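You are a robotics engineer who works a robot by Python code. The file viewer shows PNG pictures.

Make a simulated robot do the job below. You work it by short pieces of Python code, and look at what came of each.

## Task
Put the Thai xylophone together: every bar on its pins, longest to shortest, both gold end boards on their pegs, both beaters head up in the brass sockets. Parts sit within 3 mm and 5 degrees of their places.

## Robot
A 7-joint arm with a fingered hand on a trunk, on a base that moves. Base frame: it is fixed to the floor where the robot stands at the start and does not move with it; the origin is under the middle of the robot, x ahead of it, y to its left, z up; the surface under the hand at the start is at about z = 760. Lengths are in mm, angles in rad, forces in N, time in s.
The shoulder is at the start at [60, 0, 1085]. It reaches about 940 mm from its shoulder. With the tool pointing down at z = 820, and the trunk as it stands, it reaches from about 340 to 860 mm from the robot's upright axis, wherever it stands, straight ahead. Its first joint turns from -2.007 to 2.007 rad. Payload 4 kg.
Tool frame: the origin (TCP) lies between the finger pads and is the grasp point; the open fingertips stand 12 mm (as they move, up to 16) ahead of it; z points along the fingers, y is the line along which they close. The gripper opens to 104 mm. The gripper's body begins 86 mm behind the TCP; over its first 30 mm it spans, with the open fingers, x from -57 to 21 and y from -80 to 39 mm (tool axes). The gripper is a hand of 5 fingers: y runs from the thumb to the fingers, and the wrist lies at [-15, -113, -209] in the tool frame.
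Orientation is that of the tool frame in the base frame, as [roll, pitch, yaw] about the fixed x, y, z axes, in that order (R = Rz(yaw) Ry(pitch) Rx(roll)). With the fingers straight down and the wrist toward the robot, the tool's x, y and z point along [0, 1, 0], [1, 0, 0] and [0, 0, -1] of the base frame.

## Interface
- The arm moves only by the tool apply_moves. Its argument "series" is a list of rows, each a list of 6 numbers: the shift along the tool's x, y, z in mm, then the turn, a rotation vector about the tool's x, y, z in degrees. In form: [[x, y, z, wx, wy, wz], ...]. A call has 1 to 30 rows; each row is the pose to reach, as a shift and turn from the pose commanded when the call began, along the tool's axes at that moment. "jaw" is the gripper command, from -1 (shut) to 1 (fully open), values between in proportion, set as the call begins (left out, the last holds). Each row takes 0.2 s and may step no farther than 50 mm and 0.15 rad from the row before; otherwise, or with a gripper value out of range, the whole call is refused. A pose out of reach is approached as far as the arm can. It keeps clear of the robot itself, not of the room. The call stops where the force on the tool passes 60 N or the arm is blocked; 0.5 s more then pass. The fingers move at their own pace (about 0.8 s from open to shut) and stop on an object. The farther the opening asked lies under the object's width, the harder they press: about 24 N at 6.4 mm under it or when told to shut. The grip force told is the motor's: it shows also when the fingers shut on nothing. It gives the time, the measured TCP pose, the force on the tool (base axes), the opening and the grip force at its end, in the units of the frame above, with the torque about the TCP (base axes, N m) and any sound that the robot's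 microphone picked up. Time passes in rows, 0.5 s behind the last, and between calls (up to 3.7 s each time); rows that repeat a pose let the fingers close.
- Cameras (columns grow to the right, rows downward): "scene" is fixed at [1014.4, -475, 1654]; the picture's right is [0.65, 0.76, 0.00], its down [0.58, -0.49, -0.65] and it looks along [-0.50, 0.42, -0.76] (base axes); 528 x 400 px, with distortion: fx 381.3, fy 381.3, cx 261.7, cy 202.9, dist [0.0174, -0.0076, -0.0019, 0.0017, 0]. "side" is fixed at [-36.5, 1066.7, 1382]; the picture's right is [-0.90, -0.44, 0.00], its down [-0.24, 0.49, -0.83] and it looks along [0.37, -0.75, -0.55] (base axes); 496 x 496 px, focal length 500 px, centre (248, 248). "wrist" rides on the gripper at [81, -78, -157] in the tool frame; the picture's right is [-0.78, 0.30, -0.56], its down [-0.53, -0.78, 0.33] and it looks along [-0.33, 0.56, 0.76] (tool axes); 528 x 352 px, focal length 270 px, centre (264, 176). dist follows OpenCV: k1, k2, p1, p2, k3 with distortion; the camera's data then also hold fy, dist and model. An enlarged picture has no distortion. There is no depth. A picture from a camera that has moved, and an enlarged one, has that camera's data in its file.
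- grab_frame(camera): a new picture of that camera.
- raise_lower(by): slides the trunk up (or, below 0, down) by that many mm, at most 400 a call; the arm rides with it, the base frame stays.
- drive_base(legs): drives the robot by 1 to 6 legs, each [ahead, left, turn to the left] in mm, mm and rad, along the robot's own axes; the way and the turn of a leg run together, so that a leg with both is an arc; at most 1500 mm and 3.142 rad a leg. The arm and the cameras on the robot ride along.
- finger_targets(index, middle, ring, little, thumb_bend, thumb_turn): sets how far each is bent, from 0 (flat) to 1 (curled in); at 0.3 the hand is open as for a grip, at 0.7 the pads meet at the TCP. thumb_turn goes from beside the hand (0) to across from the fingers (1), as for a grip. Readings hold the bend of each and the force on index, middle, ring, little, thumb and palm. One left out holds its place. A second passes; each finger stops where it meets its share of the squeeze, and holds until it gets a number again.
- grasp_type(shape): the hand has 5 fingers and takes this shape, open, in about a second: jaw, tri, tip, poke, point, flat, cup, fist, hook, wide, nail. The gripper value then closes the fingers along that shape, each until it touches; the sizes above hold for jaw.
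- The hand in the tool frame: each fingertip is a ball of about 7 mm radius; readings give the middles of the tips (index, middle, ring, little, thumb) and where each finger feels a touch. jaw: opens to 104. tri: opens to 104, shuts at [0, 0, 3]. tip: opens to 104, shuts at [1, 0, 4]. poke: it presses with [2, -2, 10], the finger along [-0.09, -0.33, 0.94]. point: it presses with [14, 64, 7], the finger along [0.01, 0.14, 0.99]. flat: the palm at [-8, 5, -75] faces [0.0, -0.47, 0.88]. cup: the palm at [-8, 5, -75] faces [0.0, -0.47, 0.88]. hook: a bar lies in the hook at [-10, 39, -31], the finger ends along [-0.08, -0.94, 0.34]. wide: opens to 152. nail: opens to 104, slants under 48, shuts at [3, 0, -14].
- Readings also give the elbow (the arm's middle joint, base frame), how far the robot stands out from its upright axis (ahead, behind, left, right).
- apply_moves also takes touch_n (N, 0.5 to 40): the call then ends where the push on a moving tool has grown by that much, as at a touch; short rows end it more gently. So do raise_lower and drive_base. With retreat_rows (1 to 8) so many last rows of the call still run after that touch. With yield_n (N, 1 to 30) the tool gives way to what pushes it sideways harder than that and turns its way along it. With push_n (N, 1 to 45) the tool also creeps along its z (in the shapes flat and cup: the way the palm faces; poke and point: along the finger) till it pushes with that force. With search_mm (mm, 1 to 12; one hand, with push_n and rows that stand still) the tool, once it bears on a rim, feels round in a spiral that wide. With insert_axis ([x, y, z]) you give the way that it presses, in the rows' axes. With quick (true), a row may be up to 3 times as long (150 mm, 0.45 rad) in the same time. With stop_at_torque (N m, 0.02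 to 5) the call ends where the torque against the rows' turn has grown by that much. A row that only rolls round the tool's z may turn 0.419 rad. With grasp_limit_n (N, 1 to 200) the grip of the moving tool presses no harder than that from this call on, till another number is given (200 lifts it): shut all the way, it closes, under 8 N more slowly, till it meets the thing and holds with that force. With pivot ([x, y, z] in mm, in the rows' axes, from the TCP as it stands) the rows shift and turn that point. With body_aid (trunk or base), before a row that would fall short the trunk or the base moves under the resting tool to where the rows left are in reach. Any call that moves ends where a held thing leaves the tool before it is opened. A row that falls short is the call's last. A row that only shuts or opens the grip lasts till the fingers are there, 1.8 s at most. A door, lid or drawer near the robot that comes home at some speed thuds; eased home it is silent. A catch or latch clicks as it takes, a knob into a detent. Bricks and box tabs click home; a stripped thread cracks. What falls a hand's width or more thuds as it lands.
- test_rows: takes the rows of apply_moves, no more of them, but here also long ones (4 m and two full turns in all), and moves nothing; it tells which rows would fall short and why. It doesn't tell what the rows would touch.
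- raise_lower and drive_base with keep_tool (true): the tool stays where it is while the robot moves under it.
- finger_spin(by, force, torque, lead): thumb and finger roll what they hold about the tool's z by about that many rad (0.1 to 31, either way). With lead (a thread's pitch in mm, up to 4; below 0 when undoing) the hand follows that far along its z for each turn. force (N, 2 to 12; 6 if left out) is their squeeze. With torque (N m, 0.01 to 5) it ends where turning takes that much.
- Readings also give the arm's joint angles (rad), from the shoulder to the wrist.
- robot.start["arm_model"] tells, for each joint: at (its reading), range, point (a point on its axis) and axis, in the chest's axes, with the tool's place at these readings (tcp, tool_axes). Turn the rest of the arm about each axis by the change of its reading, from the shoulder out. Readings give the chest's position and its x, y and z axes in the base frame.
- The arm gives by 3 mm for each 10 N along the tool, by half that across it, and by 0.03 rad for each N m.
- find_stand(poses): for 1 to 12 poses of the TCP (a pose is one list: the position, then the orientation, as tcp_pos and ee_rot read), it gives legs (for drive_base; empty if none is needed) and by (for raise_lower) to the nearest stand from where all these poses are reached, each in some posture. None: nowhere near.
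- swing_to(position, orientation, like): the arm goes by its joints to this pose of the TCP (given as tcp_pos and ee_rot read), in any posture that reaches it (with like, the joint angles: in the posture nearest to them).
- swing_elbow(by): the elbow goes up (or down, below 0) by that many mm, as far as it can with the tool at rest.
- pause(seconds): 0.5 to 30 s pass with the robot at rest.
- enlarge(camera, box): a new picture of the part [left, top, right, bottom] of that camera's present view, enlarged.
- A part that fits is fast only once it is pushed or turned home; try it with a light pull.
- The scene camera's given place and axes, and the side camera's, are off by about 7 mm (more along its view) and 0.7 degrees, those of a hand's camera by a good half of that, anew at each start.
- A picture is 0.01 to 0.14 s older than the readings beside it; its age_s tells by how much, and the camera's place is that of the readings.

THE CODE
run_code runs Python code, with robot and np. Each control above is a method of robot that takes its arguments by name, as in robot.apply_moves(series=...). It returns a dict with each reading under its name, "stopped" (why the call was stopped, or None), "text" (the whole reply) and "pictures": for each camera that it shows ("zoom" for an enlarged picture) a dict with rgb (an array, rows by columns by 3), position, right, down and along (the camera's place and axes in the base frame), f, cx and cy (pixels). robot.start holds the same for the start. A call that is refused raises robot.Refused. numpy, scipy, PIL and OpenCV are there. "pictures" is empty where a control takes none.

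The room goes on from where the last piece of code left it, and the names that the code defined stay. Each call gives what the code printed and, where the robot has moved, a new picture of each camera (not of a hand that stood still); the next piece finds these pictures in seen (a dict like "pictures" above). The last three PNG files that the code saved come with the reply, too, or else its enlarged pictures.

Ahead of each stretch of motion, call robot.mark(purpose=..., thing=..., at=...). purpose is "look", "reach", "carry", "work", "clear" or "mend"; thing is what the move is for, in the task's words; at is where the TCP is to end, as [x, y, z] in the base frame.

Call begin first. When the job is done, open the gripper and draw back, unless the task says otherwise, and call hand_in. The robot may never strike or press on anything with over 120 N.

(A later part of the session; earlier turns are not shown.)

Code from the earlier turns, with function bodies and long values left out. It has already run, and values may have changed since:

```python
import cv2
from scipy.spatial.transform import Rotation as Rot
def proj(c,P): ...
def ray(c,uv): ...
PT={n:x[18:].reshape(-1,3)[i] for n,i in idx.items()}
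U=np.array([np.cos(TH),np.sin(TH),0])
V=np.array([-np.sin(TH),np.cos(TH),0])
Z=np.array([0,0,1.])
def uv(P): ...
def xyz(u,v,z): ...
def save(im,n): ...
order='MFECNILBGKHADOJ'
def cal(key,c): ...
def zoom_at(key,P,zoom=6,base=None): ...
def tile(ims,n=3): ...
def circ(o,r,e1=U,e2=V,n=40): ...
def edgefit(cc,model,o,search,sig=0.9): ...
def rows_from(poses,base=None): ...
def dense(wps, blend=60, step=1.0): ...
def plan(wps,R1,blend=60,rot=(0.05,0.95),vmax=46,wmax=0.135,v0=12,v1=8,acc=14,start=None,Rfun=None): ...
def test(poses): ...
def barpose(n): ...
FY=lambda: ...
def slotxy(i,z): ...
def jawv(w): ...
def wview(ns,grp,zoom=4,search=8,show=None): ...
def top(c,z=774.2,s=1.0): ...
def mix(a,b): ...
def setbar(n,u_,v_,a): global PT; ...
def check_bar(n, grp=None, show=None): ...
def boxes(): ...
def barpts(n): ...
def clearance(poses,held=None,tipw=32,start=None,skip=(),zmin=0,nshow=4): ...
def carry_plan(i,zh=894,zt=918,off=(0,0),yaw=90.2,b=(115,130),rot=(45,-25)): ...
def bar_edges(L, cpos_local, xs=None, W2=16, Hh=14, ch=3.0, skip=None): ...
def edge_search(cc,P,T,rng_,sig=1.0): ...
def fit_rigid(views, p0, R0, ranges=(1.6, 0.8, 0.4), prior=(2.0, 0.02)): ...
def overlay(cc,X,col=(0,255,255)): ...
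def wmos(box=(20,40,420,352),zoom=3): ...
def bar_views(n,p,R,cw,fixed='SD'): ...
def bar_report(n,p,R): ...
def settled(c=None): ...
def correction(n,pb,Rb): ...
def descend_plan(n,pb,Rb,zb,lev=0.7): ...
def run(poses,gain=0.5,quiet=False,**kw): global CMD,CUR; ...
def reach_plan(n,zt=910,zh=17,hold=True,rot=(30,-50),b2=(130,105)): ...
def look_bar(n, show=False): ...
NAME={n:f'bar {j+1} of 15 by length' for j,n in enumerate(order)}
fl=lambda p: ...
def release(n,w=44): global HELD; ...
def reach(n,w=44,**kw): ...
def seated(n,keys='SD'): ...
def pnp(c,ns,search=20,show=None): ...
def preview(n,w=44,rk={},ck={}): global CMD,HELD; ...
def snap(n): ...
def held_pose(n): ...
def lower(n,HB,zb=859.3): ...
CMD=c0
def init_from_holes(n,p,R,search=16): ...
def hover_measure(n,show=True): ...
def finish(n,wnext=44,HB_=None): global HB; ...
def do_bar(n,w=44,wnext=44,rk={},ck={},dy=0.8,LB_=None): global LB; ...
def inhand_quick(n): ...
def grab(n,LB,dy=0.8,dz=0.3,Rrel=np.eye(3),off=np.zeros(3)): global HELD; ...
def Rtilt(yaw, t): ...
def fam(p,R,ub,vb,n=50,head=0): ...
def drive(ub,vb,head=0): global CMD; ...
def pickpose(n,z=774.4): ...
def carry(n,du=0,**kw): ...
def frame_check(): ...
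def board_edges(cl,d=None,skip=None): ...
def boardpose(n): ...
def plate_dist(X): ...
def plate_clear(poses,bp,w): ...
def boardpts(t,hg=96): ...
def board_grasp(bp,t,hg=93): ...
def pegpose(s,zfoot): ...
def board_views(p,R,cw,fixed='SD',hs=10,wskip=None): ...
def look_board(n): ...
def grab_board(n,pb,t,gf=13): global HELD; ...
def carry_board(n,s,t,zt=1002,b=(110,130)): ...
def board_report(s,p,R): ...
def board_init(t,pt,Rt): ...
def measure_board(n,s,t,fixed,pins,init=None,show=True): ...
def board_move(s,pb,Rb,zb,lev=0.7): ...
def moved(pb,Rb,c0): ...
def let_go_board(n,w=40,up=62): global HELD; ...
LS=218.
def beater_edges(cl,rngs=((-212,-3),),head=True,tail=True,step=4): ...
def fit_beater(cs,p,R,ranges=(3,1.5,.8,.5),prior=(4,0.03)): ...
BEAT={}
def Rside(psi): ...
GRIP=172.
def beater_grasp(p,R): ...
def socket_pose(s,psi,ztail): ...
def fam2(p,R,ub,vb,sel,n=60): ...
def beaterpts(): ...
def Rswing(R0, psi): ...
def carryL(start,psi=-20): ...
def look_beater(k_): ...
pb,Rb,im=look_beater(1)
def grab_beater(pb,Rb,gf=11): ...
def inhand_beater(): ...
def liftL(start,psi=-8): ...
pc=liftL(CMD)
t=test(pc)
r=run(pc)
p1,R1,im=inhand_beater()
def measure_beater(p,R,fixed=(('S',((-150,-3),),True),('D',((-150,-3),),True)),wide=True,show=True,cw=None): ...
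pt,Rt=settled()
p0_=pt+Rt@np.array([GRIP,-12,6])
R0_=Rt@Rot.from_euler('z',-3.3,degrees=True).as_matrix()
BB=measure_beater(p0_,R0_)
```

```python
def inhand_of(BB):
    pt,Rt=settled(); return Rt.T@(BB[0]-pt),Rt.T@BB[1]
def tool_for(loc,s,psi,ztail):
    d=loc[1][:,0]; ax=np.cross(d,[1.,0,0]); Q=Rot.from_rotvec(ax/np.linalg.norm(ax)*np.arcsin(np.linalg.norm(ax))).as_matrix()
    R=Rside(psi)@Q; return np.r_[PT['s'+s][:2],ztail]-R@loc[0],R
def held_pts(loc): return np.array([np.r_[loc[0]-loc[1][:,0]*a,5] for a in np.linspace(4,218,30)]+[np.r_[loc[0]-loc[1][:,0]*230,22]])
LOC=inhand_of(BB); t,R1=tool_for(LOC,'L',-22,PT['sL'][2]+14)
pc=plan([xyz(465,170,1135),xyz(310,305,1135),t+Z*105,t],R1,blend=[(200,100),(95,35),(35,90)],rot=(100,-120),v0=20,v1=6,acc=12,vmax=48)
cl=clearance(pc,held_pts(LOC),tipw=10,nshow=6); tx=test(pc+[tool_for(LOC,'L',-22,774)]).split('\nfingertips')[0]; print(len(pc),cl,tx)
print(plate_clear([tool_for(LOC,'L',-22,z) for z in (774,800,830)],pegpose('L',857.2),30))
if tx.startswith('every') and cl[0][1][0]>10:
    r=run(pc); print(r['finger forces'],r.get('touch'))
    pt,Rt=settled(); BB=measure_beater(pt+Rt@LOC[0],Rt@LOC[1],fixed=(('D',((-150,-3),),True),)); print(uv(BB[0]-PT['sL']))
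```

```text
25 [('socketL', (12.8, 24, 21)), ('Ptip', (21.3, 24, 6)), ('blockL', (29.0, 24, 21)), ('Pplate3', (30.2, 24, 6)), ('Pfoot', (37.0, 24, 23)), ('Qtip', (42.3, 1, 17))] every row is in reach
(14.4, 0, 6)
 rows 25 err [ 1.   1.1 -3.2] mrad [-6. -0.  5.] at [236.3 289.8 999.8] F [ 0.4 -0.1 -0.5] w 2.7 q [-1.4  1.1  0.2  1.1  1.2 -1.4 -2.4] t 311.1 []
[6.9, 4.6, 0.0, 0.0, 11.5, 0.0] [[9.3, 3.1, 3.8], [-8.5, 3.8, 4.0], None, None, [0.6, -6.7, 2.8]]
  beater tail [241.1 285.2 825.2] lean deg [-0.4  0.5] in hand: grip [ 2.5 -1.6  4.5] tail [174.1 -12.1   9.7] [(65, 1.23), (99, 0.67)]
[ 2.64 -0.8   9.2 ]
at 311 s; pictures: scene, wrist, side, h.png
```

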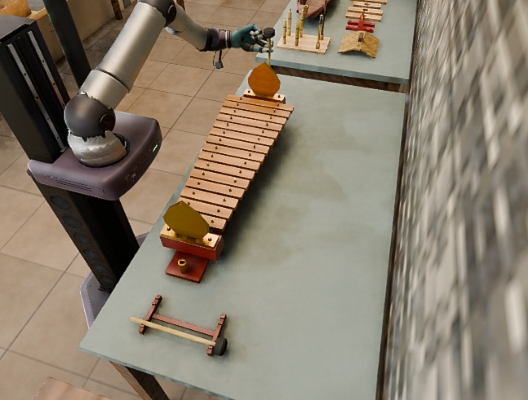

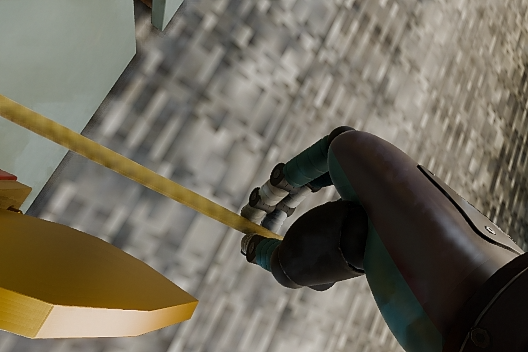

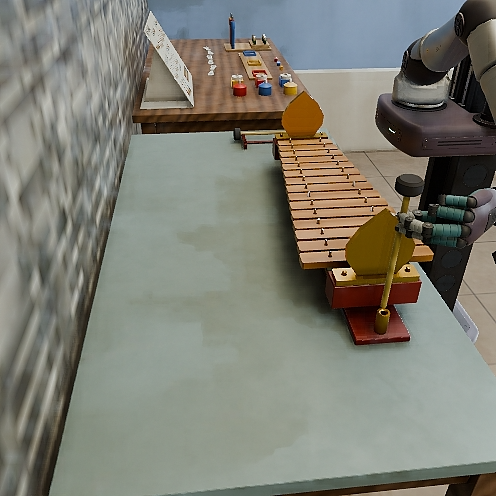

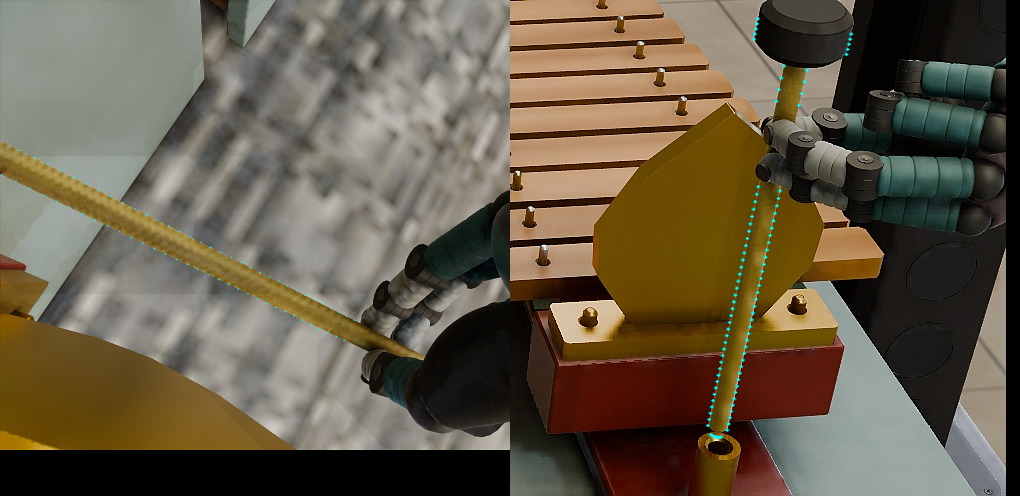

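```python
p,R=pegpose('L',857.3); vs=board_views(p,R,None); PBL=fit_rigid(vs,p,R)[:2]
def cam_by_board(PB,box=(0,160,300,352),show=None):
    def f(c):
        cw=cal('W',c); c2=cal('W',wmos(box,3)); p,R=PB; P,T=board_edges(R.T@(cw['pos']-p),skip=lambda P:P[:,2]>-1)
        pb,Rb,sd,q=fit_rigid([(c2,P,T,[],0.1)],p,R,ranges=(2.5,1.5,.8,.4),prior=(1.0,0.003))
        if show is not None: show.append(overlay(c2,pb+P@Rb.T))
        Rd=R@Rb.T; d=dict(cw); d['pos']=p+Rd@(cw['pos']-pb); d['R']=cw['R']@Rd.T
        print('  cam by board',uv(d['pos']-cw['pos']).round(1),(uv(Rot.from_matrix(Rd).as_rotvec())*1000).round(0),q); return d
    return f
sh=[]
fxL=(('D',((-150,-3),),True),('S',((-160,-120),),False))
BB=measure_beater(*BB,fixed=fxL,wide=False,cw=cam_by_board(PBL,show=sh)); print(uv(BB[0]-PT['sL']))
c=cal('D',zoom_at('D',PT['sL']+Z*10,6)); 
save(tile([cv2.resize(sh[0],None,fx=.7,fy=.7,interpolation=cv2.INTER_AREA),cv2.resize(overlay(c,np.vstack([circ(BB[0],4,n=16)[0],circ(PT['sL'],11,n=24)[0]]))[148:348,148:348],None,fx=2,fy=2)],2),'a.png')
```

```text
cam by board [-0.5  0.4  0.9] [ 3. -1. -1.] [(76, 0.32)]
  beater tail [241.3 285.6 825.7] lean deg [-0.5  0.4] in hand: grip [ 1.9 -1.6  4.4] tail [173.5 -11.6   9.6] [(65, 0.79), (96, 0.55), (37, 1.44)]
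[ 2.83 -0.32  9.75]
at 311 s; pictures: h.png, a.png
```

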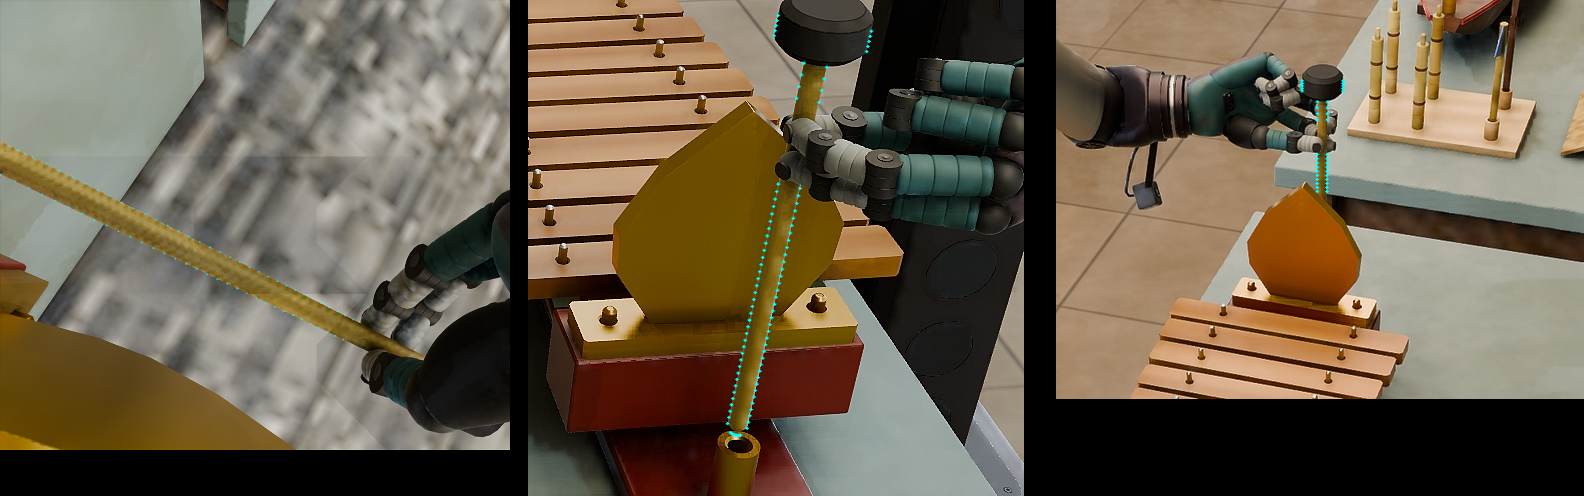

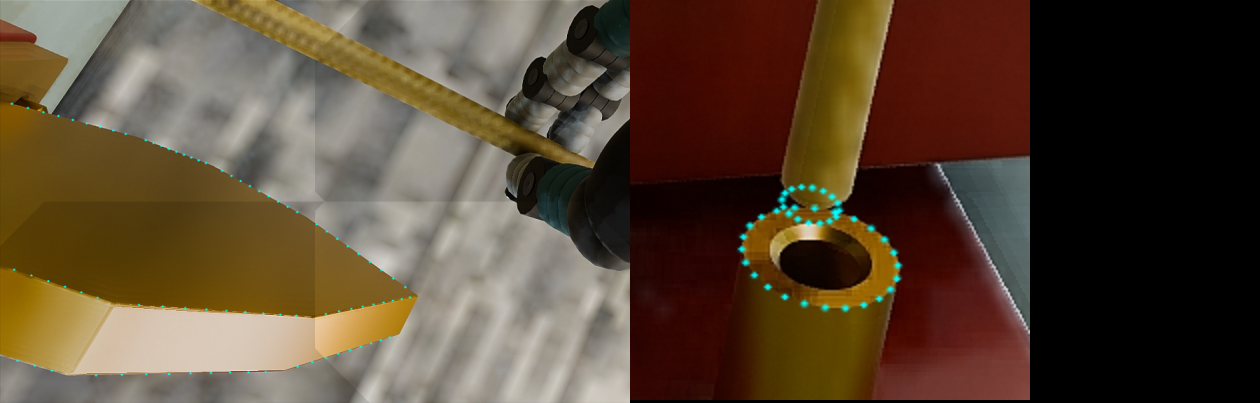

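```python
def measure_beater(p,R,fixed,wide=True,show=True,cw=None,close=None):
    c=wmos((0,0,340,300),3); pt,Rt=settled(c); cw=cal('W',c) if cw is None else cw(c)
    cs=[(cw,dict(rngs=((-155,-20),),head=False,tail=False))]
    for key,rg,tl in fixed:
        cs.append((cal(key,zoom_at(key,p-R[:,0]*115,3.3 if key=='D' else 3.5)),dict(rngs=rg+((-214,-196),),tail=False)))
    if close: cs.append((cal(close,zoom_at(close,p-R[:,0]*20,6)),dict(rngs=((-50,-3),),head=False,step=1.5)))
    if wide: p,R,q,vs=fit_beater(cs,p,R,ranges=(6,4,3,2),prior=(6,0.05))
    p,R,q,vs=fit_beater(cs,p,R,ranges=(1.5,1.2,.8,.5),prior=(6,0.05))
    print('  beater tail',uv(p).round(1),'lean deg',np.degrees(uv(-R[:,0])[:2]).round(1),'in hand: grip',(Rt.T@(p-R[:,0]*GRIP-pt)).round(1),'tail',(Rt.T@(p-pt)).round(1),q)
    if show:
        ims=[]
        for v in vs[1:]:
            im=overlay(v[0],p+v[1]@R.T)
            if close and v is vs[-1]:
                cx_,cy_=proj(v[0],p).astype(int); im=cv2.resize(im[max(cy_-110,0):cy_+80,max(cx_-70,0):cx_+70],None,fx=2.5,fy=2.5,interpolation=cv2.INTER_CUBIC)
            ims.append(im)
        save(tile(ims),'h.png')
    return p,R
BB=measure_beater(BB[0]+Z*2.4,BB[1],fxL,wide=False,cw=cam_by_board(PBL),close='D'); print(uv(BB[0]-PT['sL']))
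```

```text
cam by board [-0.5  0.4  1. ] [ 3. -0. -1.] [(75, 0.29)]
  beater tail [241.2 285.7 828.5] lean deg [-0.4  0.4] in hand: grip [-0.9 -1.4  4.4] tail [170.8 -11.4   9.5] [(66, 1.24), (89, 0.64), (36, 1.47), (71, 0.3)]
[ 2.73 -0.27 12.53]
at 311 s; pictures: h.png
```

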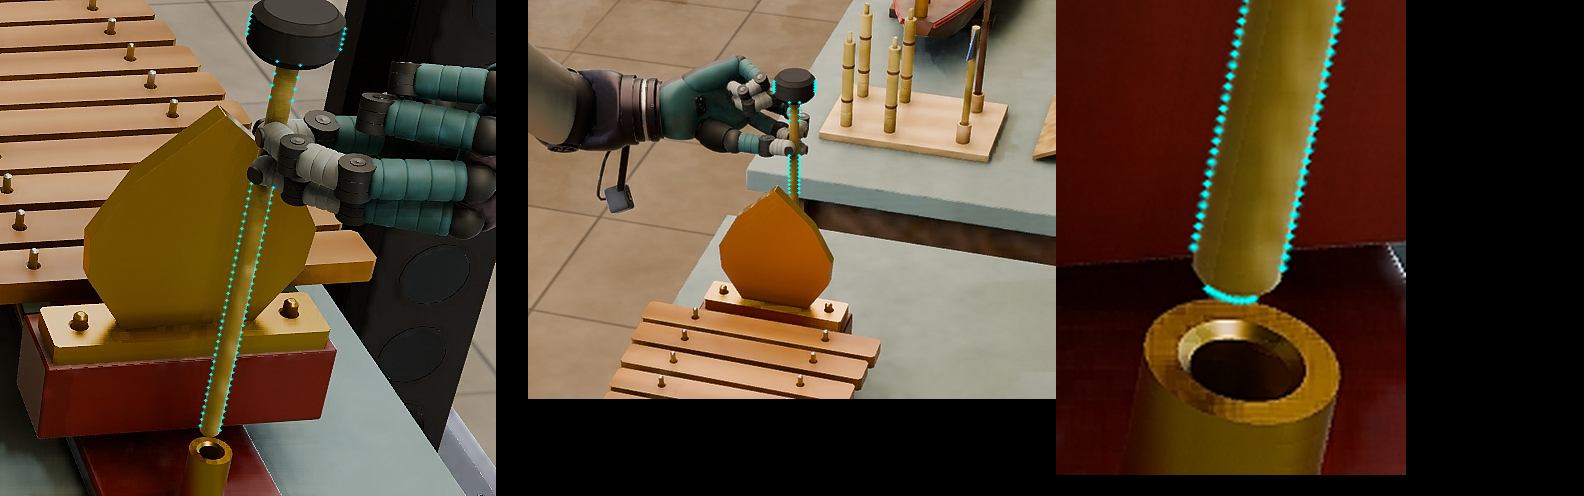

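```python
def insert_plan(BB,s,zb=772.5):
    p,R=BB; d=np.r_[PT['s'+s][:2]-p[:2],0]; dR=np.cross(R[:,0],-Z)*0.8; Rd=Rot.from_rotvec(dR).as_matrix(); ps_,_=settled()
    p1=CMD[0]+d+(Rd@(ps_-p)-(ps_-p)); R1=Rd@CMD[1]; gap=p[2]-PT['s'+s][2]; drop=p[2]-zb; z1=max(gap-5,0)
    poses=[(CMD[0]+(p1-CMD[0])*0.6-Z*z1*0.35,Rot.from_rotvec(dR*.6).as_matrix()@CMD[1]),(p1-Z*z1,R1)]
    m=int(np.ceil((drop-z1)/4.5)); return poses+[(p1-Z*(z1+(drop-z1)*(j+1)/m),R1) for j in range(m)]
LOC=inhand_of(BB); r=run(insert_plan(BB,'L'),touch_n=3,gain=0.2); print(r['finger forces'])
pt,Rt=settled(); p=pt+Rt@LOC[0]; print('tail if unslipped',uv(p-PT['sL']))
save(tile([zoom_at('D',PT['sL']+Z*90,3.2)['rgb']]),'h.png')
```

```text
rows 13 err [ 2.8  1.5 -0.5] mrad [ 0. -6. -5.] at [236.9 290.1 945. ] F [-0.   0.7  2.6] w 2.4 q [-1.4  1.3  0.2  1.   1.2 -1.4 -2.3] t 314.1 []
[7.1, 4.4, 0.1, 0.0, 11.4, 0.1]
tail if unslipped [  3.26   1.73 -42.35]
at 314 s; pictures: scene, wrist, side, h.png
```

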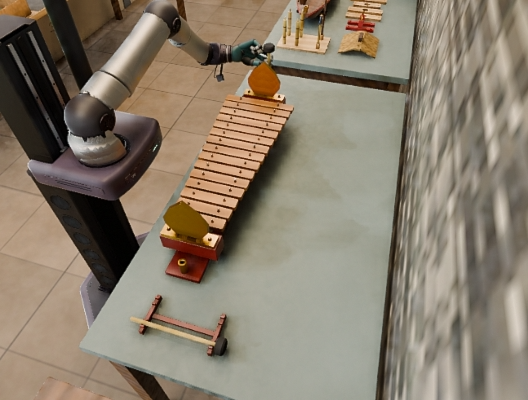

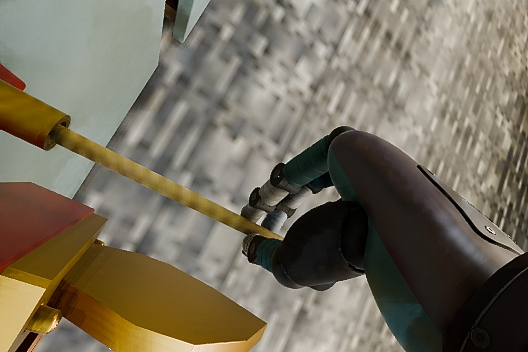

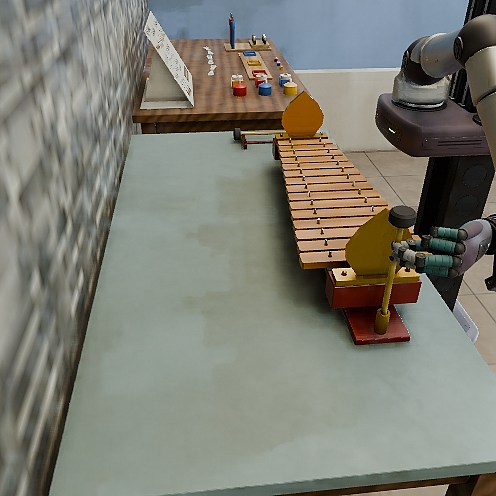

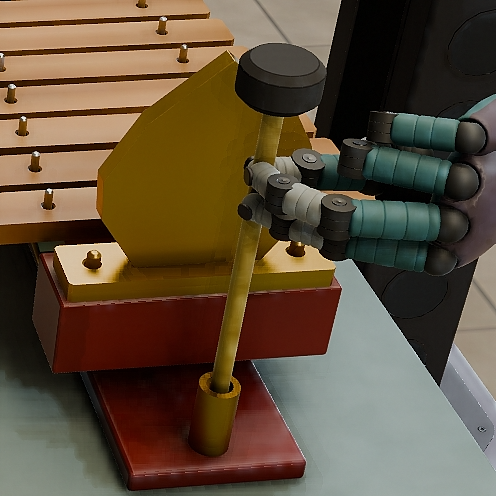

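```python
def let_go_beater(nm,back=52):
    t=CMD[0]-CMD[1][:,2]*back*[1,1,0]+Z*4
    robot.mark(purpose='clear',thing=NAME[nm],at=fl(t))
    ps=[CMD]+plan([t],CMD[1],v0=12,v1=16); tx=test(ps).split('\n')[0]; assert tx.startswith('every'),tx
    run(ps,jaw=jawv(30))
let_go_beater('b1')
def standing(s,fixed):
    p=np.r_[PT['s'+s][:2],772.5]; R=Rside(0); cs=[(cal(key,zoom_at(key,p+Z*140,3.5)),dict(rngs=rg,tail=False)) for key,rg in fixed]
    p,R,q,vs=fit_beater(cs,p,R,ranges=(7,4,1.5,.7),prior=(3,0.04))
    top=p-R[:,0]*43.5; print('  standing',s,'axis at socket mouth',uv(top-PT['s'+s])[:2].round(1),'lean deg',np.degrees(uv(-R[:,0])[:2]).round(1),q)
    return p,R,tile([overlay(v[0],p+v[1]@R.T) for v in vs])
SB1=standing('L',(('D',((-196,-52),)),('S',((-205,-165),)))); save(SB1[2],'h.png')
_boxes=boxes; STOOD=['L']
def boxes():
    B=_boxes()
    for s in STOOD:
        p=uv(PT['s'+s]); B+=[('shaft'+s,(p[0],p[1],903),(10,10,88),0),('head'+s,(p[0],p[1],1003),(26,26,13),0)]
    return B
gp,Rg=beater_grasp(*BEAT[2]); p0,R0=CMD
def Rback(R0,Rg):
    Rm=Rg@Rot.from_euler('y',-90,degrees=True).as_matrix(); rv=Rot.from_matrix(R0@Rm.T).as_rotvec()
    sm=lambda x:(lambda t:t*t*(3-2*t))(np.clip(x,0,1))
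    return lambda w: Rot.from_rotvec(rv*(1-sm(w/0.45))).as_matrix()@Rg@Rot.from_euler('y',-90*(1-np.clip((w-0.3)/0.7,0,1)),degrees=True).as_matrix()
ps=plan([p0+Z*150,xyz(430,-80,1105),xyz(400,-560,1060),np.r_[gp[:2],930],gp+Z*18],Rg,blend=[(60,110),(200,200),(160,80),(80,105)],rot=(60,-60),v0=20,v1=8,vmax=49,wmax=0.145,acc=16,Rfun=Rback(R0,Rg))
print(len(ps),clearance(ps,tipw=30,skip=('rack',),nshow=6)); print(test(ps[-30:]).split('\nfingertips')[0] if len(ps)<=30 else test(ps[1::2]).split('\nfingertips')[0])
```

```text
rows 5 err [ 1.5 -0.9 -0.4] mrad [-0. -4. -4.] at [188.  307.3 948.9] F [-0.   0.4 -0.8] w 28.7 q [-1.5  1.3  0.2  0.9  1.2 -1.5 -2.4] t 316.8 []
  standing L axis at socket mouth [-0.2 -0.1] lean deg [-0.1 -0.3] [(82, 0.51), (29, 0.99)]
31 [('headL', (11.8, 1, 19)), ('shaftL', (34.5, 1, 19)), ('Pplate', (41.1, 0, 6)), ('Pplate2', (43.8, 0, 6)), ('Pplate3', (50.5, 0, 20)), ('Ptip', (59.0, 1, 20))]
every row is in reach
at 317 s; pictures: scene, wrist, side, h.png
```

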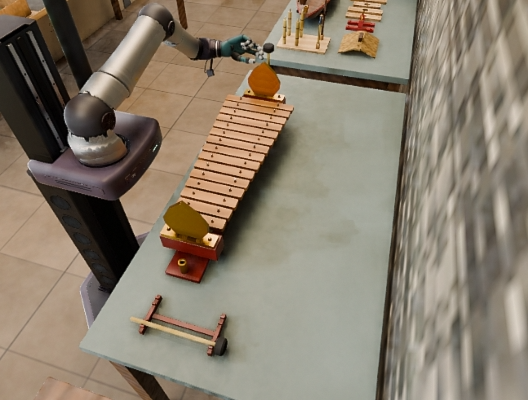

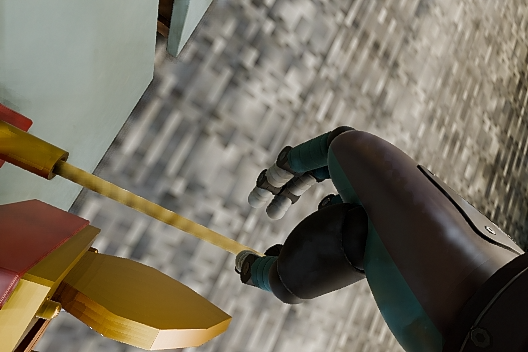

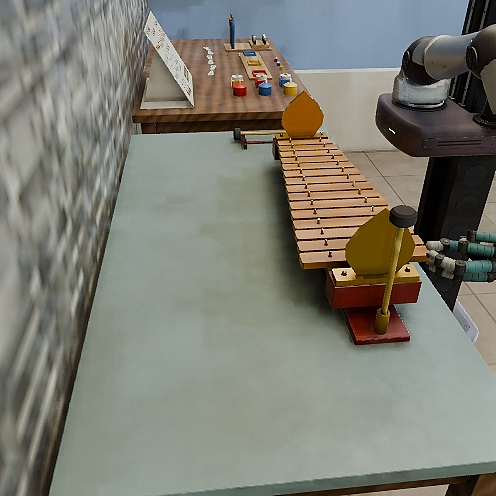

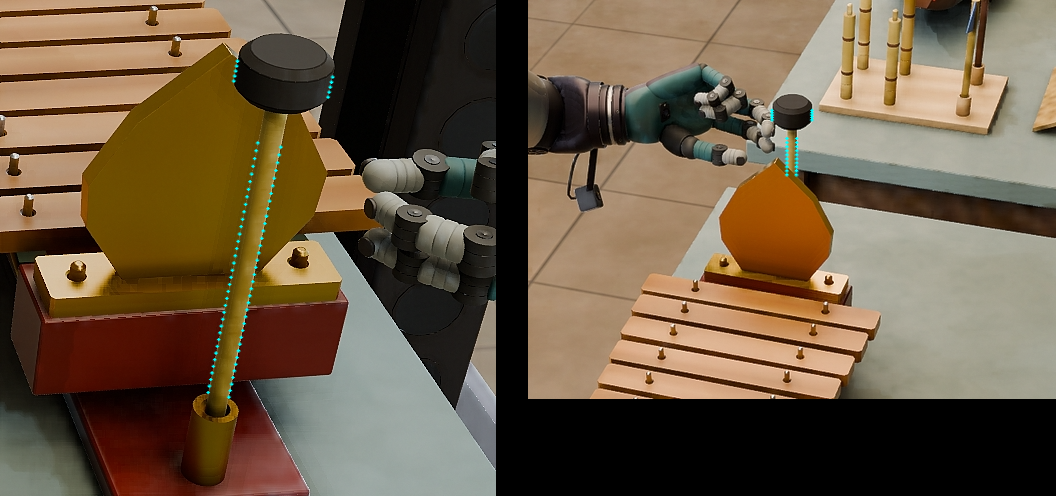

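```python
ps=plan([p0+Z*135-U*8,xyz(410,-80,1095),xyz(390,-570,1045),np.r_[gp[:2],920],gp+Z*18],Rg,blend=[(55,110),(200,200),(160,75),(75,100)],rot=(60,-60),v0=20,v1=9,vmax=49,wmax=0.145,acc=17,Rfun=Rback(R0,Rg))
cl=clearance(ps,tipw=30,skip=('rack',),nshow=8); print(len(ps),cl)
assert len(ps)<=30 and cl[0][1][0]>10 and test(ps).startswith('every')
robot.mark(purpose='reach',thing=NAME['b2'],at=fl(gp)); r=run(ps); assert r['stopped'] is None
pb,Rb,im=look_beater(2); save(cv2.resize(im,None,fx=.5,fy=.5,interpolation=cv2.INTER_AREA),'h.png')
if np.linalg.norm(pb-BEAT[2][0])<2.5:
    grab_beater(pb,Rb); p1,R1,im=inhand_beater()
```

```text
30 [('headL', (13.2, 1, 19)), ('shaftL', (34.7, 0, 19)), ('Pplate', (41.3, 0, 6)), ('Pplate2', (43.9, 0, 6)), ('Pplate3', (50.6, 0, 20)), ('Ptip', (59.7, 0, 20)), ('pegL', (89.5, 0, 6)), ('Pfoot', (89.5, 0, 6))]
 rows 30 err [-1.  -0.9  2.3] mrad [-1.  2.  3.] at [ 348.9 -666.3  806.4] F [-0.4 -0.3  0. ] w 28.7 q [ 0.5  1.2 -0.6  1.1 -2.2 -1.6  0.3] t 324.1 []
  look: grip point off [ 0.01 -0.87  0.71] tail off [ 0.01 -1.1   0.49] [(65, 0.33)]
 rows 5 err [-0.7 -0.9  0.2] mrad [1. 6. 1.] at [ 349.7 -666.4  785.8] F [-0.2  0.2  0.8] w 28.7 q [ 0.6  1.3 -0.6  1.  -2.2 -1.6  0.3] t 325.4 []
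  grip 3.6 [2.0, 5.4, 0.1, 0.0, 8.2, 0.1] [[9.4, 3.5, 4.2], [-8.8, 1.5, 3.7], None, None, [0.2, -7.1, 3.6]] [[8.5, 8.1, 4.3], [-9.1, 6.8, 5.6], [-25.3, -6.6, -56.8], [-35.8, -8.1, -63.3], [0.4, -13.3, 2.4]] [ 0.24 -1.1   1.7 ]
  in hand: at grip [ 0.  -3.1  2. ] tail [172.   -1.9   2.2] [(66, 0.03)]
at 327 s; pictures: scene, wrist, side, h.png
```

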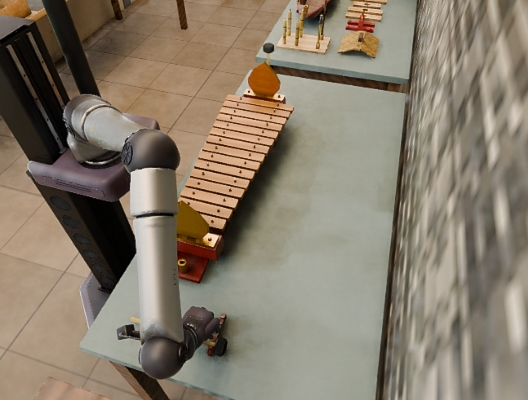

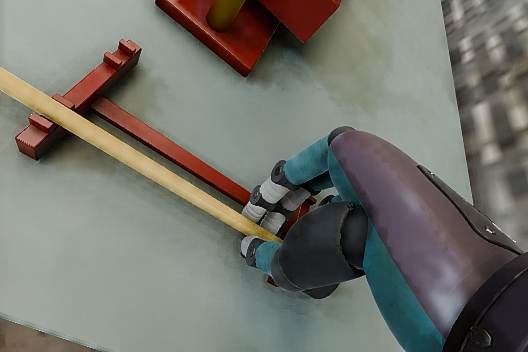

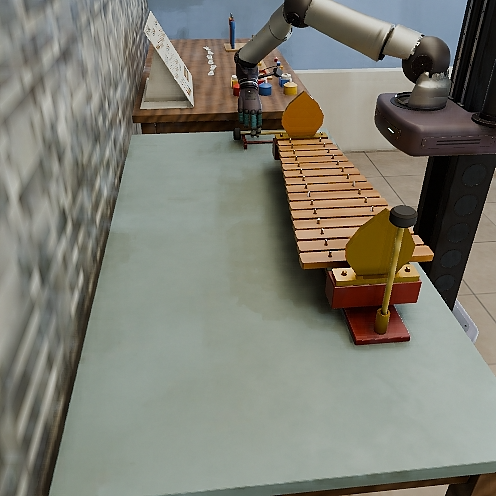

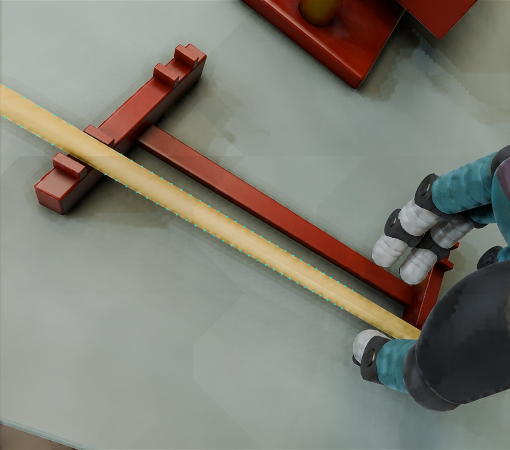

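```python
PSI=27
LOC=(np.array([172.,-3,3]),np.eye(3)); t,R1=socket_pose('R',PSI,PT['sR'][2]+20); t=t-V*4; p0=CMD[0]
pc=plan([p0+Z*235,t+Z*22,t],R1,blend=[(150,100),(60,22)],rot=(25,-25),v0=8,v1=6,acc=10,Rfun=Rswing(CMD[1],PSI))
cl=clearance(pc,held_pts(LOC),tipw=10,skip=('rack',),nshow=5); print(len(pc),cl,[uv(p+R@LOC[0]).round(0).tolist() for p,R in pc[::2]])
tx=test(pc+[socket_pose('R',PSI,772)]).split('\nfingertips')[0]; print(tx)
if tx.startswith('every') and cl[0][1][0]>10:
    robot.mark(purpose='carry',thing=NAME['b2'],at=fl(socket_pose('R',PSI,772)[0]))
    r=run(pc); print(r['finger forces'],r.get('touch'))
    p1,R1_,im=inhand_beater()
    save(tile([zoom_at('S',PT['sR']+Z*100,3.5)['rgb'],zoom_at('D',PT['sR']+Z*120,5)['rgb']]),'h.png')
```

```text
20 [('socketR', (18.8, 19, 21)), ('Qtip', (25.8, 19, 4)), ('Qplate3', (33.9, 19, 4)), ('blockR', (34.0, 19, 21)), ('Qfoot', (42.0, 19, 22))] [[178.0, -670.0, 792.0], [178.0, -670.0, 832.0], [184.0, -671.0, 844.0], [197.0, -672.0, 848.0], [214.0, -669.0, 854.0], [231.0, -654.0, 861.0], [247.0, -625.0, 862.0], [262.0, -583.0, 856.0], [257.0, -532.0, 854.0], [243.0, -510.0, 842.0]]
every row is in reach
 rows 20 err [-0.3  1.3 -1.5] mrad [ 1.  2. -2.] at [ 238.  -506.1 1006.5] F [-0.4 -0.  -0.2] w 2.7 q [ 1.3  0.8  0.1  1.9 -2.3 -1.8 -1.2] t 331.8 []
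[3.8, 7.0, 0.1, 0.0, 11.0, 0.0] [[9.5, 2.6, 4.0], [-8.7, 1.6, 4.1], None, None, [0.3, -6.8, 2.5]]
  in hand: at grip [-0.1  1.4 11.8] tail [171.4   6.7  -1.1] [(66, 0.64)]
at 332 s; pictures: scene, wrist, side, h.png
```

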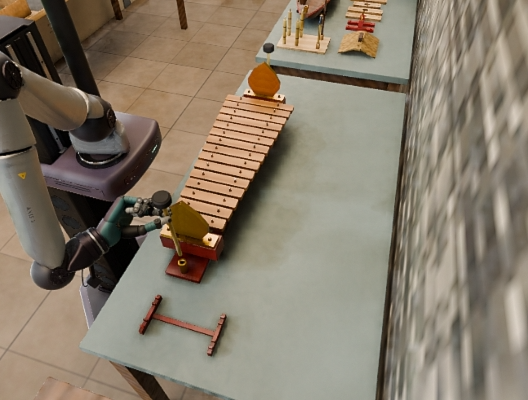

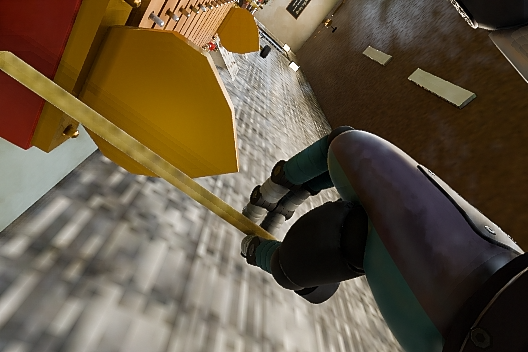

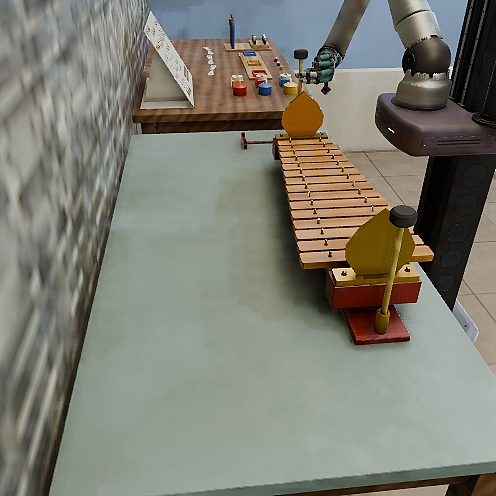

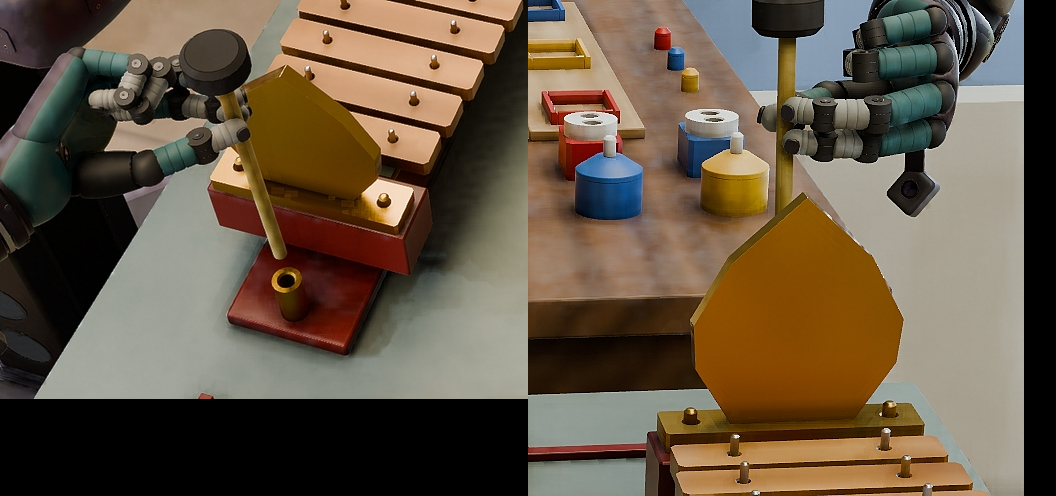

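```python
p,R=pegpose('R',857.3); vs=board_views(p,R,None); PBR=fit_rigid(vs,p,R)[:2]
pt,Rt=settled(); g_=pt+Rt@np.array([0,-2.3,3.5]); t_=pt+Rt@np.array([172,8,1]); ex=(t_-g_)/np.linalg.norm(t_-g_); ey=np.cross(Rt[:,2],ex); ey/=np.linalg.norm(ey)
fxR=(('S',((-140,-3),),True),('D',((-158,-132),),False)); camR=cam_by_board(PBR,box=(40,10,280,200))
BB=measure_beater(t_,np.array([ex,ey,np.cross(ex,ey)]).T,fxR,cw=camR,close='S'); print(uv(BB[0]-PT['sR']))
```

```text
cam by board [-0.7 -0.5  1.4] [ 1.  2. -1.] [(69, 0.09)]
  beater tail [ 237.  -495.8  836.5] lean deg [ 1.6 -3.8] in hand: grip [-1.6 -2.8  3. ] tail [170.    9.4   4. ] [(66, 0.58), (82, 0.92), (29, 1.12), (71, 0.02)]
[-5.11  7.89 20.51]
at 332 s; pictures: h.png
```

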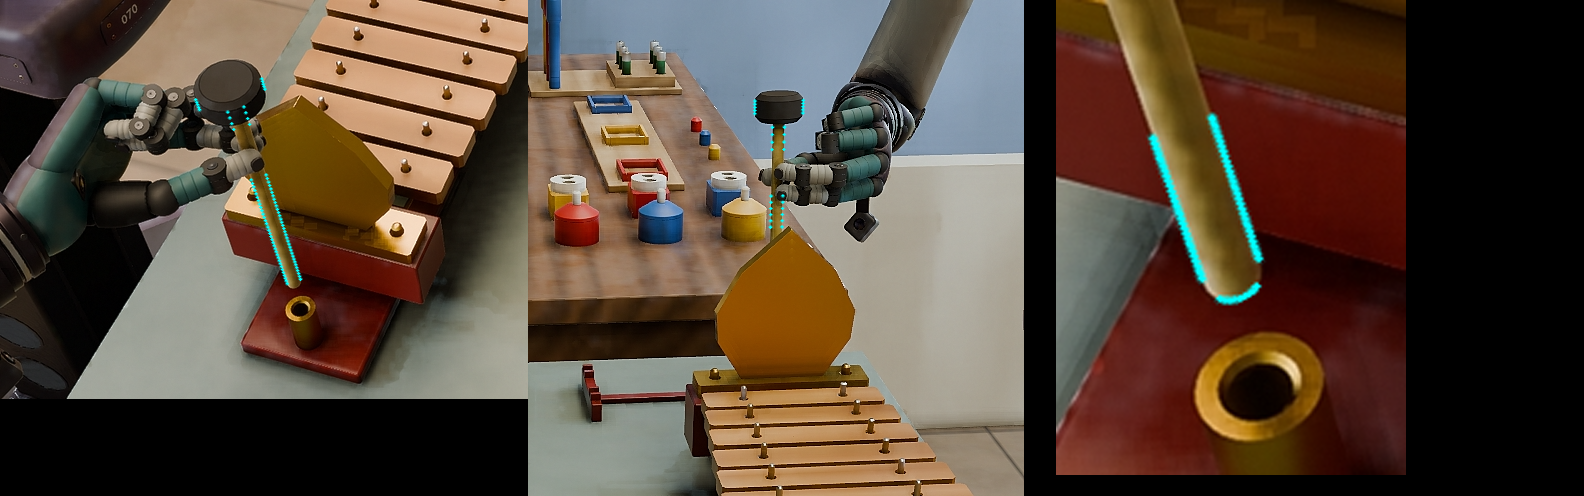

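```python
LOC=inhand_of(BB); p,R=BB; d=np.r_[PT['sR'][:2]-p[:2],0]; dR=np.cross(R[:,0],-Z); ps_,_=settled()
def corr(f_,dz):
    Rd=Rot.from_rotvec(dR*f_).as_matrix(); return CMD[0]+d*f_+(Rd@(ps_-p)-(ps_-p))-Z*dz,Rd@CMD[1]
ps=[corr(.35,2),corr(.8,7),corr(1,12)]; print(plate_clear([corr(1,z_) for z_ in (12,30,45,64)],PBR,30),test(ps+[corr(1,64)]).split('\n')[0])
run(ps,gain=0.2); pt,Rt=settled()
BB=measure_beater(pt+Rt@LOC[0],Rt@LOC[1],fxR,cw=camR,close='S'); off=uv(BB[0]-PT['sR']); print(off)
```

```text
(14.3, 3, 5) every row is in reach
 rows 3 err [ 0.4 -0.1  1.2] mrad [ 2.  1. -0.] at [ 238.9 -503.5  996.7] F [-0.3  0.2 -0.4] w 2.7 q [ 1.3  0.8  0.1  1.9 -2.3 -1.8 -1.3] t 332.9 []
  cam by board [-1.2 -0.5 -0.4] [ 1.  1. -1.] [(64, 0.67)]
  beater tail [ 242.4 -504.6  825.5] lean deg [-0.  0.] in hand: grip [-0.7 -2.6  2.5] tail [170.9   9.4   3.5] [(66, 0.74), (81, 0.94), (30, 1.17), (71, 0.39)]
[ 0.2  -0.88  9.54]
at 333 s; pictures: scene, wrist, side, h.png
```

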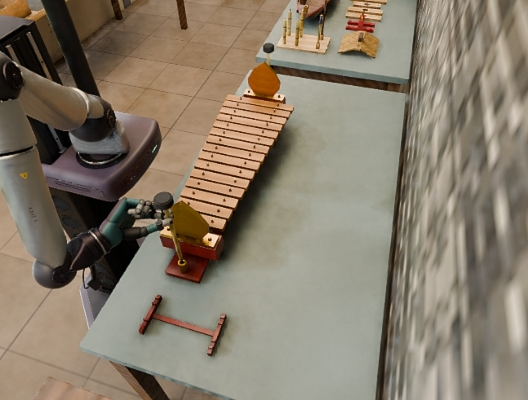

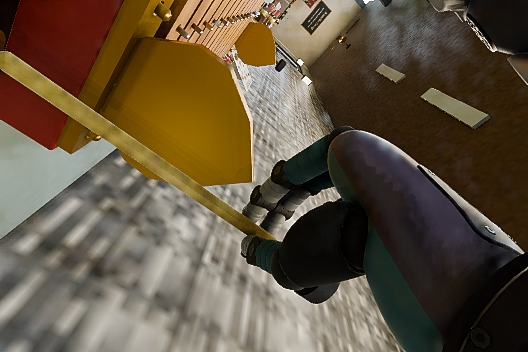

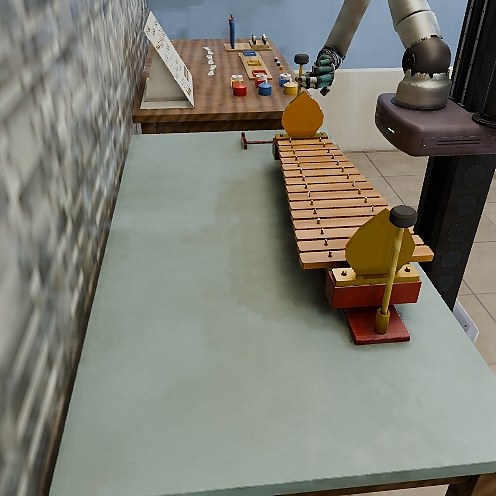

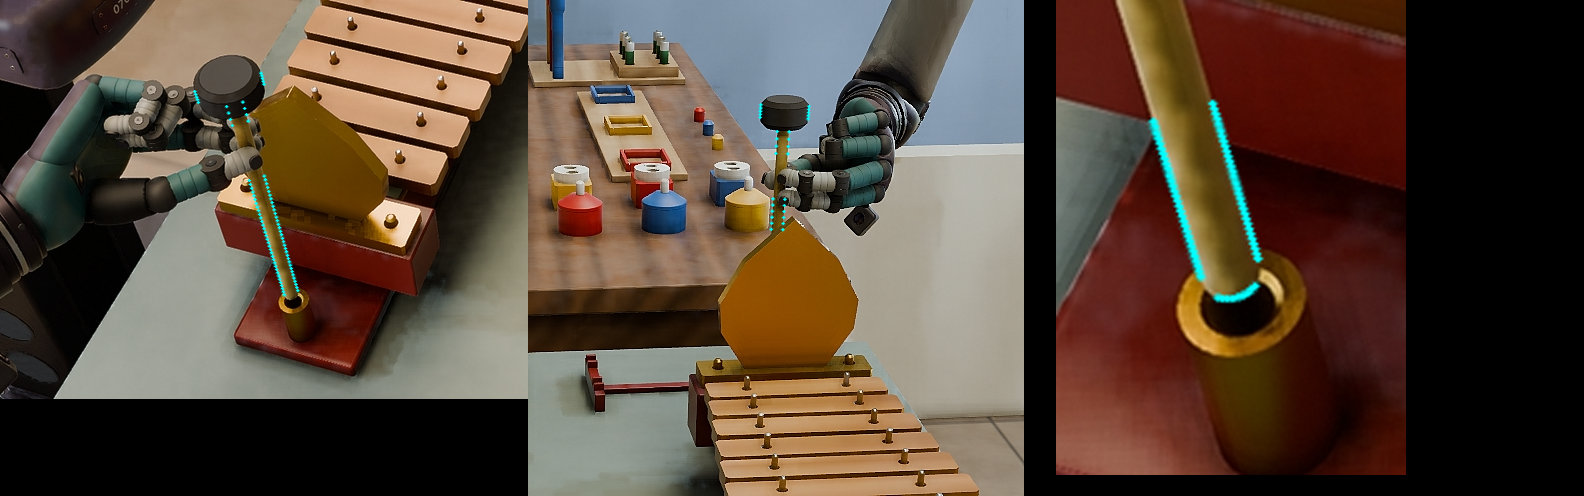

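```python
LOC=inhand_of(BB); r=run(insert_plan(BB,'R'),touch_n=3,gain=0.2); print(r['finger forces'])
pt,Rt=settled(); p=pt+Rt@LOC[0]; print('tail if unslipped',uv(p-PT['sR']))
save(zoom_at('S',PT['sR']+Z*80,4)['rgb'],'h.png')
```

```text
STOPPED stopped in row 13: the force on the tool changed by as much as was asked; the commanded pose now lies on the row's line, as far along as the tool got at [ 239.12 -501.95  946.02]
time: 336.3
tcp_pos: [472.1, -295.5, 946.3]
ee_rot: [-1.647, 1.498, -0.611]
wrist_force: [0.4, -0.4, -0.3]
torque: [0.01, -0.01, 0.0]
grip_width: 2.5
gripper_force: 11.1
shape: tri
bend: [0.69, 0.7, 1.0, 1.0, 0.68, 1.0]
finger forces: [2.4, 8.5, 0.1, 0.0, 10.9, 0.0]
fingertips: [[7.8, 7.0, 3.6], [-7.5, 6.3, 3.9], [-24.7, -3.7, -66.2], [-36.8, -6.0, -70.0], [-1.7, -12.5, 3.0]]
touch: [[9.0, 3.2, 3.8], [-6.8, 0.8, 4.2], -, -, [-0.9, -7.8, 3.5]]
joint angles: [1.279, 0.902, 0.096, 1.908, -2.332, -1.7, -1.332]
elbow: [354.4, -480.2, 1301.2]
joints allow a turn about the tool's z of: [4.363, -1.571]
trunk travel left (down, up): [-664.0, 326.0]
robot x, y, heading: [93.7, -336.6, 0.569]
stands out: [360.0, 276.0, 276.0, 420.0]
chest position: [98.4, -336.5, 1083.9]
chest axes: [[0.8419, 0.5396, -0.0006], [-0.5396, 0.8419, 0.0008], [0.0009, -0.0004, 1.0]]
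stopped in row 13: the force on the tool changed by as much as was asked; the commanded pose now lies on the row's line, as far along as the tool got
[2.4, 8.5, 0.1, 0.0, 10.9, 0.0]
tail if unslipped [  0.34   0.39 -41.14]
at 336 s; pictures: scene, wrist, side, h.png
```

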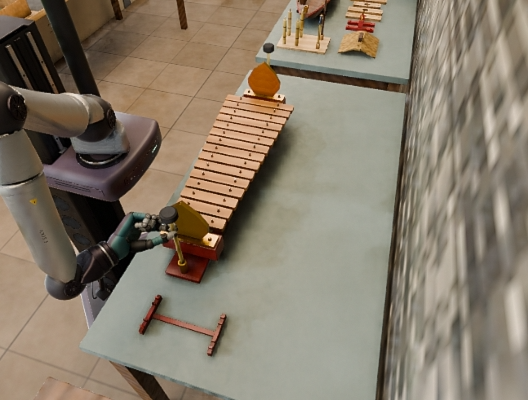

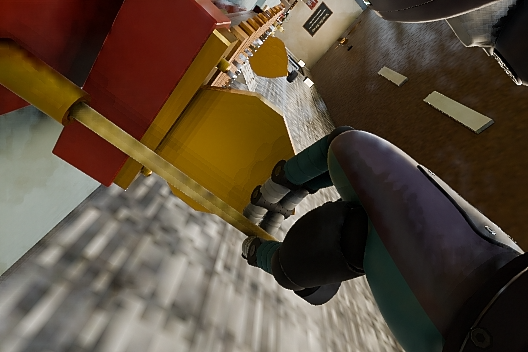

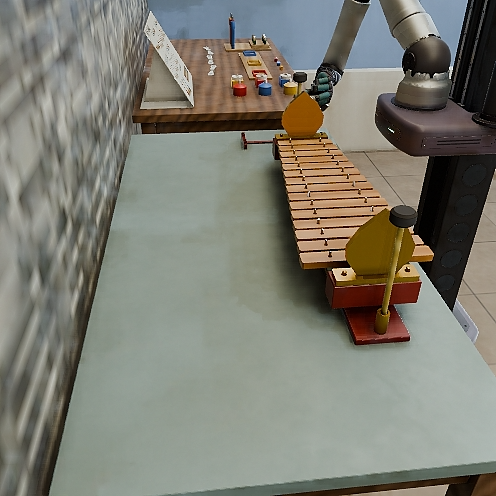

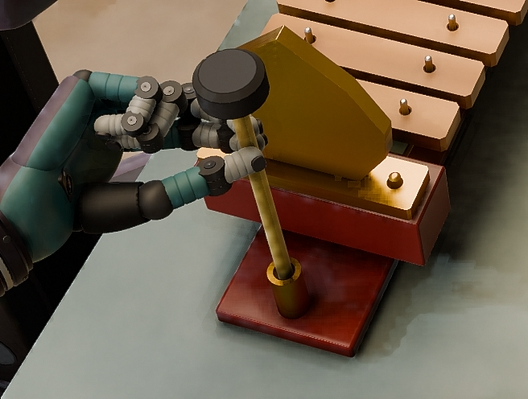

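```python
let_go_beater('b2',back=90); STOOD.append('R')
def head_z(p,R,key):
    # height of the head, from the rim of its top face
    c=cal(key,zoom_at(key,p-R[:,0]*230,6)); e1,e2=R[:,1],R[:,2]; best=[]
    o=p-R[:,0]*(LS+24); 
    for r_ in (15,16,17):
        m=circ(o,r_,e1,e2,48); px,s=edgefit(c,m,o,10); 
        if px is not None:
            d=ray(c,px); A=np.c_[d,R[:,0]]; t_=np.linalg.lstsq(A,o-c['pos'],rcond=None)[0]; best.append((round(s,2),r_,round(float((o-R[:,0]*t_[1])[2]),1)))
    return max(best)
SB2=standing('R',(('S',((-185,-52),)),('D',((-212,-195),)))); SB1=standing('L',(('D',((-196,-52),)),('S',((-205,-165),))))
print('head top z',head_z(SB1[0],SB1[1],'D'),head_z(SB1[0],SB1[1],'S'),head_z(SB2[0],SB2[1],'S'),head_z(SB2[0],SB2[1],'D'))
for s in 'LR':
    p,R=pegpose(s,857.3); vs=board_views(p,R,None); pb,Rb,sd,q=fit_rigid(vs,p,R); print(s,end=''); board_report(s,pb,Rb)
for n in order: seated(n)
frame_check()
save(SB2[2],'h.png')
```

```text
rows 6 err [-0.8 -0.9  0.6] mrad [ 1. -0.  0.] at [ 158.  -543.6  950.6] F [0.  0.4 0. ] w 28.4 q [ 1.4  0.9 -0.   1.8 -2.5 -1.8 -1.4] t 338.9 []
  standing R axis at socket mouth [ 2.2 -2.1] lean deg [1.4 0. ] [(76, 0.99), (18, 1.15)]
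  standing L axis at socket mouth [-0.8 -1.5] lean deg [0.2 0.3] [(82, 0.63), (29, 1.36)]
head top z (np.float64(1.36), 16, 1016.1) (np.float64(1.55), 16, 1016.1) (np.float64(1.11), 16, 1016.6) (np.float64(1.65), 15, 1016.2)
L  hole-peg near [  0.49   0.53 -19.8 ] far [  0.49  -0.12 -20.  ] roll 0.22
R  hole-peg near [ -0.5   -0.2  -19.77] far [ -0.5    0.19 -19.93] roll 0.21
  seated M off [-0.3 -0.7 -0.8] top z at holes 859.2 859.2 roll 0.2 [(119, 0.24), (76, 0.53)]
  seated F off [-0.1  0.3 -0.8] top z at holes 859.3 859.2 roll 0.1 [(116, 0.14), (52, 0.51)]
  seated E off [-0.   0.2 -0.7] top z at holes 859.3 859.2 roll 0.1 [(108, 0.21), (78, 0.45)]
  seated C off [ 0.1  0.2 -0.7] top z at holes 859.4 859.2 roll 0.2 [(108, 0.07), (69, 0.55)]
  seated N off [ 0.   0.2 -0.8] top z at holes 859.3 859.2 roll 0.1 [(104, 0.16), (91, 0.46)]
  seated I off [-0.   0.3 -0.7] top z at holes 859.3 859.2 roll 0.1 [(100, 0.61), (101, 0.58)]
  seated L off [-0.   0.5 -0.7] top z at holes 859.3 859.3 roll 0.1 [(95, 0.27), (93, 0.05)]
  seated B off [ 0.3  0.1 -0.7] top z at holes 859.3 859.2 roll 0.1 [(90, 0.73), (91, 0.07)]
  seated G off [-0.2  1.  -0.7] top z at holes 859.3 859.3 roll 0.1 [(89, 0.19), (91, 0.14)]
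  seated K off [-0.1  0.  -0.7] top z at holes 859.3 859.3 roll 0.1 [(86, 0.09), (86, 0.13)]
  seated H off [ 0.1 -0.3 -0.7] top z at holes 859.3 859.2 roll 0.1 [(81, 0.21), (81, 0.09)]
  seated A off [ 0.4  0.6 -0.7] top z at holes 859.3 859.3 roll 0.1 [(76, 0.19), (75, 0.14)]
  seated D off [ 0.   0.2 -0.7] top z at holes 859.4 859.3 roll 0.2 [(72, 0.64), (68, 0.83)]
  seated O off [ 0.2  0.1 -0.7] top z at holes 859.4 859.2 roll -0.2 [(61, 0.06), (66, 0.81)]
  seated J off [ 0.2  0.4 -0.7] top z at holes 859.4 859.3 roll -0.1 [(46, 0.12), (68, 0.81)]
{'SgR0': ([0.2, 0.2], np.float64(1.4)), 'SgR1': ([-0.1, -0.0], np.float64(1.7)), 'SsR': ([-0.0, -0.6], np.float64(1.1)), 'SgL0': ([0.2, -0.1], np.float64(1.6)), 'SgL1': ([0.1, 0.0], np.float64(1.8)), 'DgL0': ([-0.2, -0.2], np.float64(1.6)), 'DgL1': ([-0.1, -0.1], np.float64(1.7)), 'DsL': ([-0.1, 0.2], np.float64(1.0))}
at 339 s; pictures: scene, wrist, side, h.png
```

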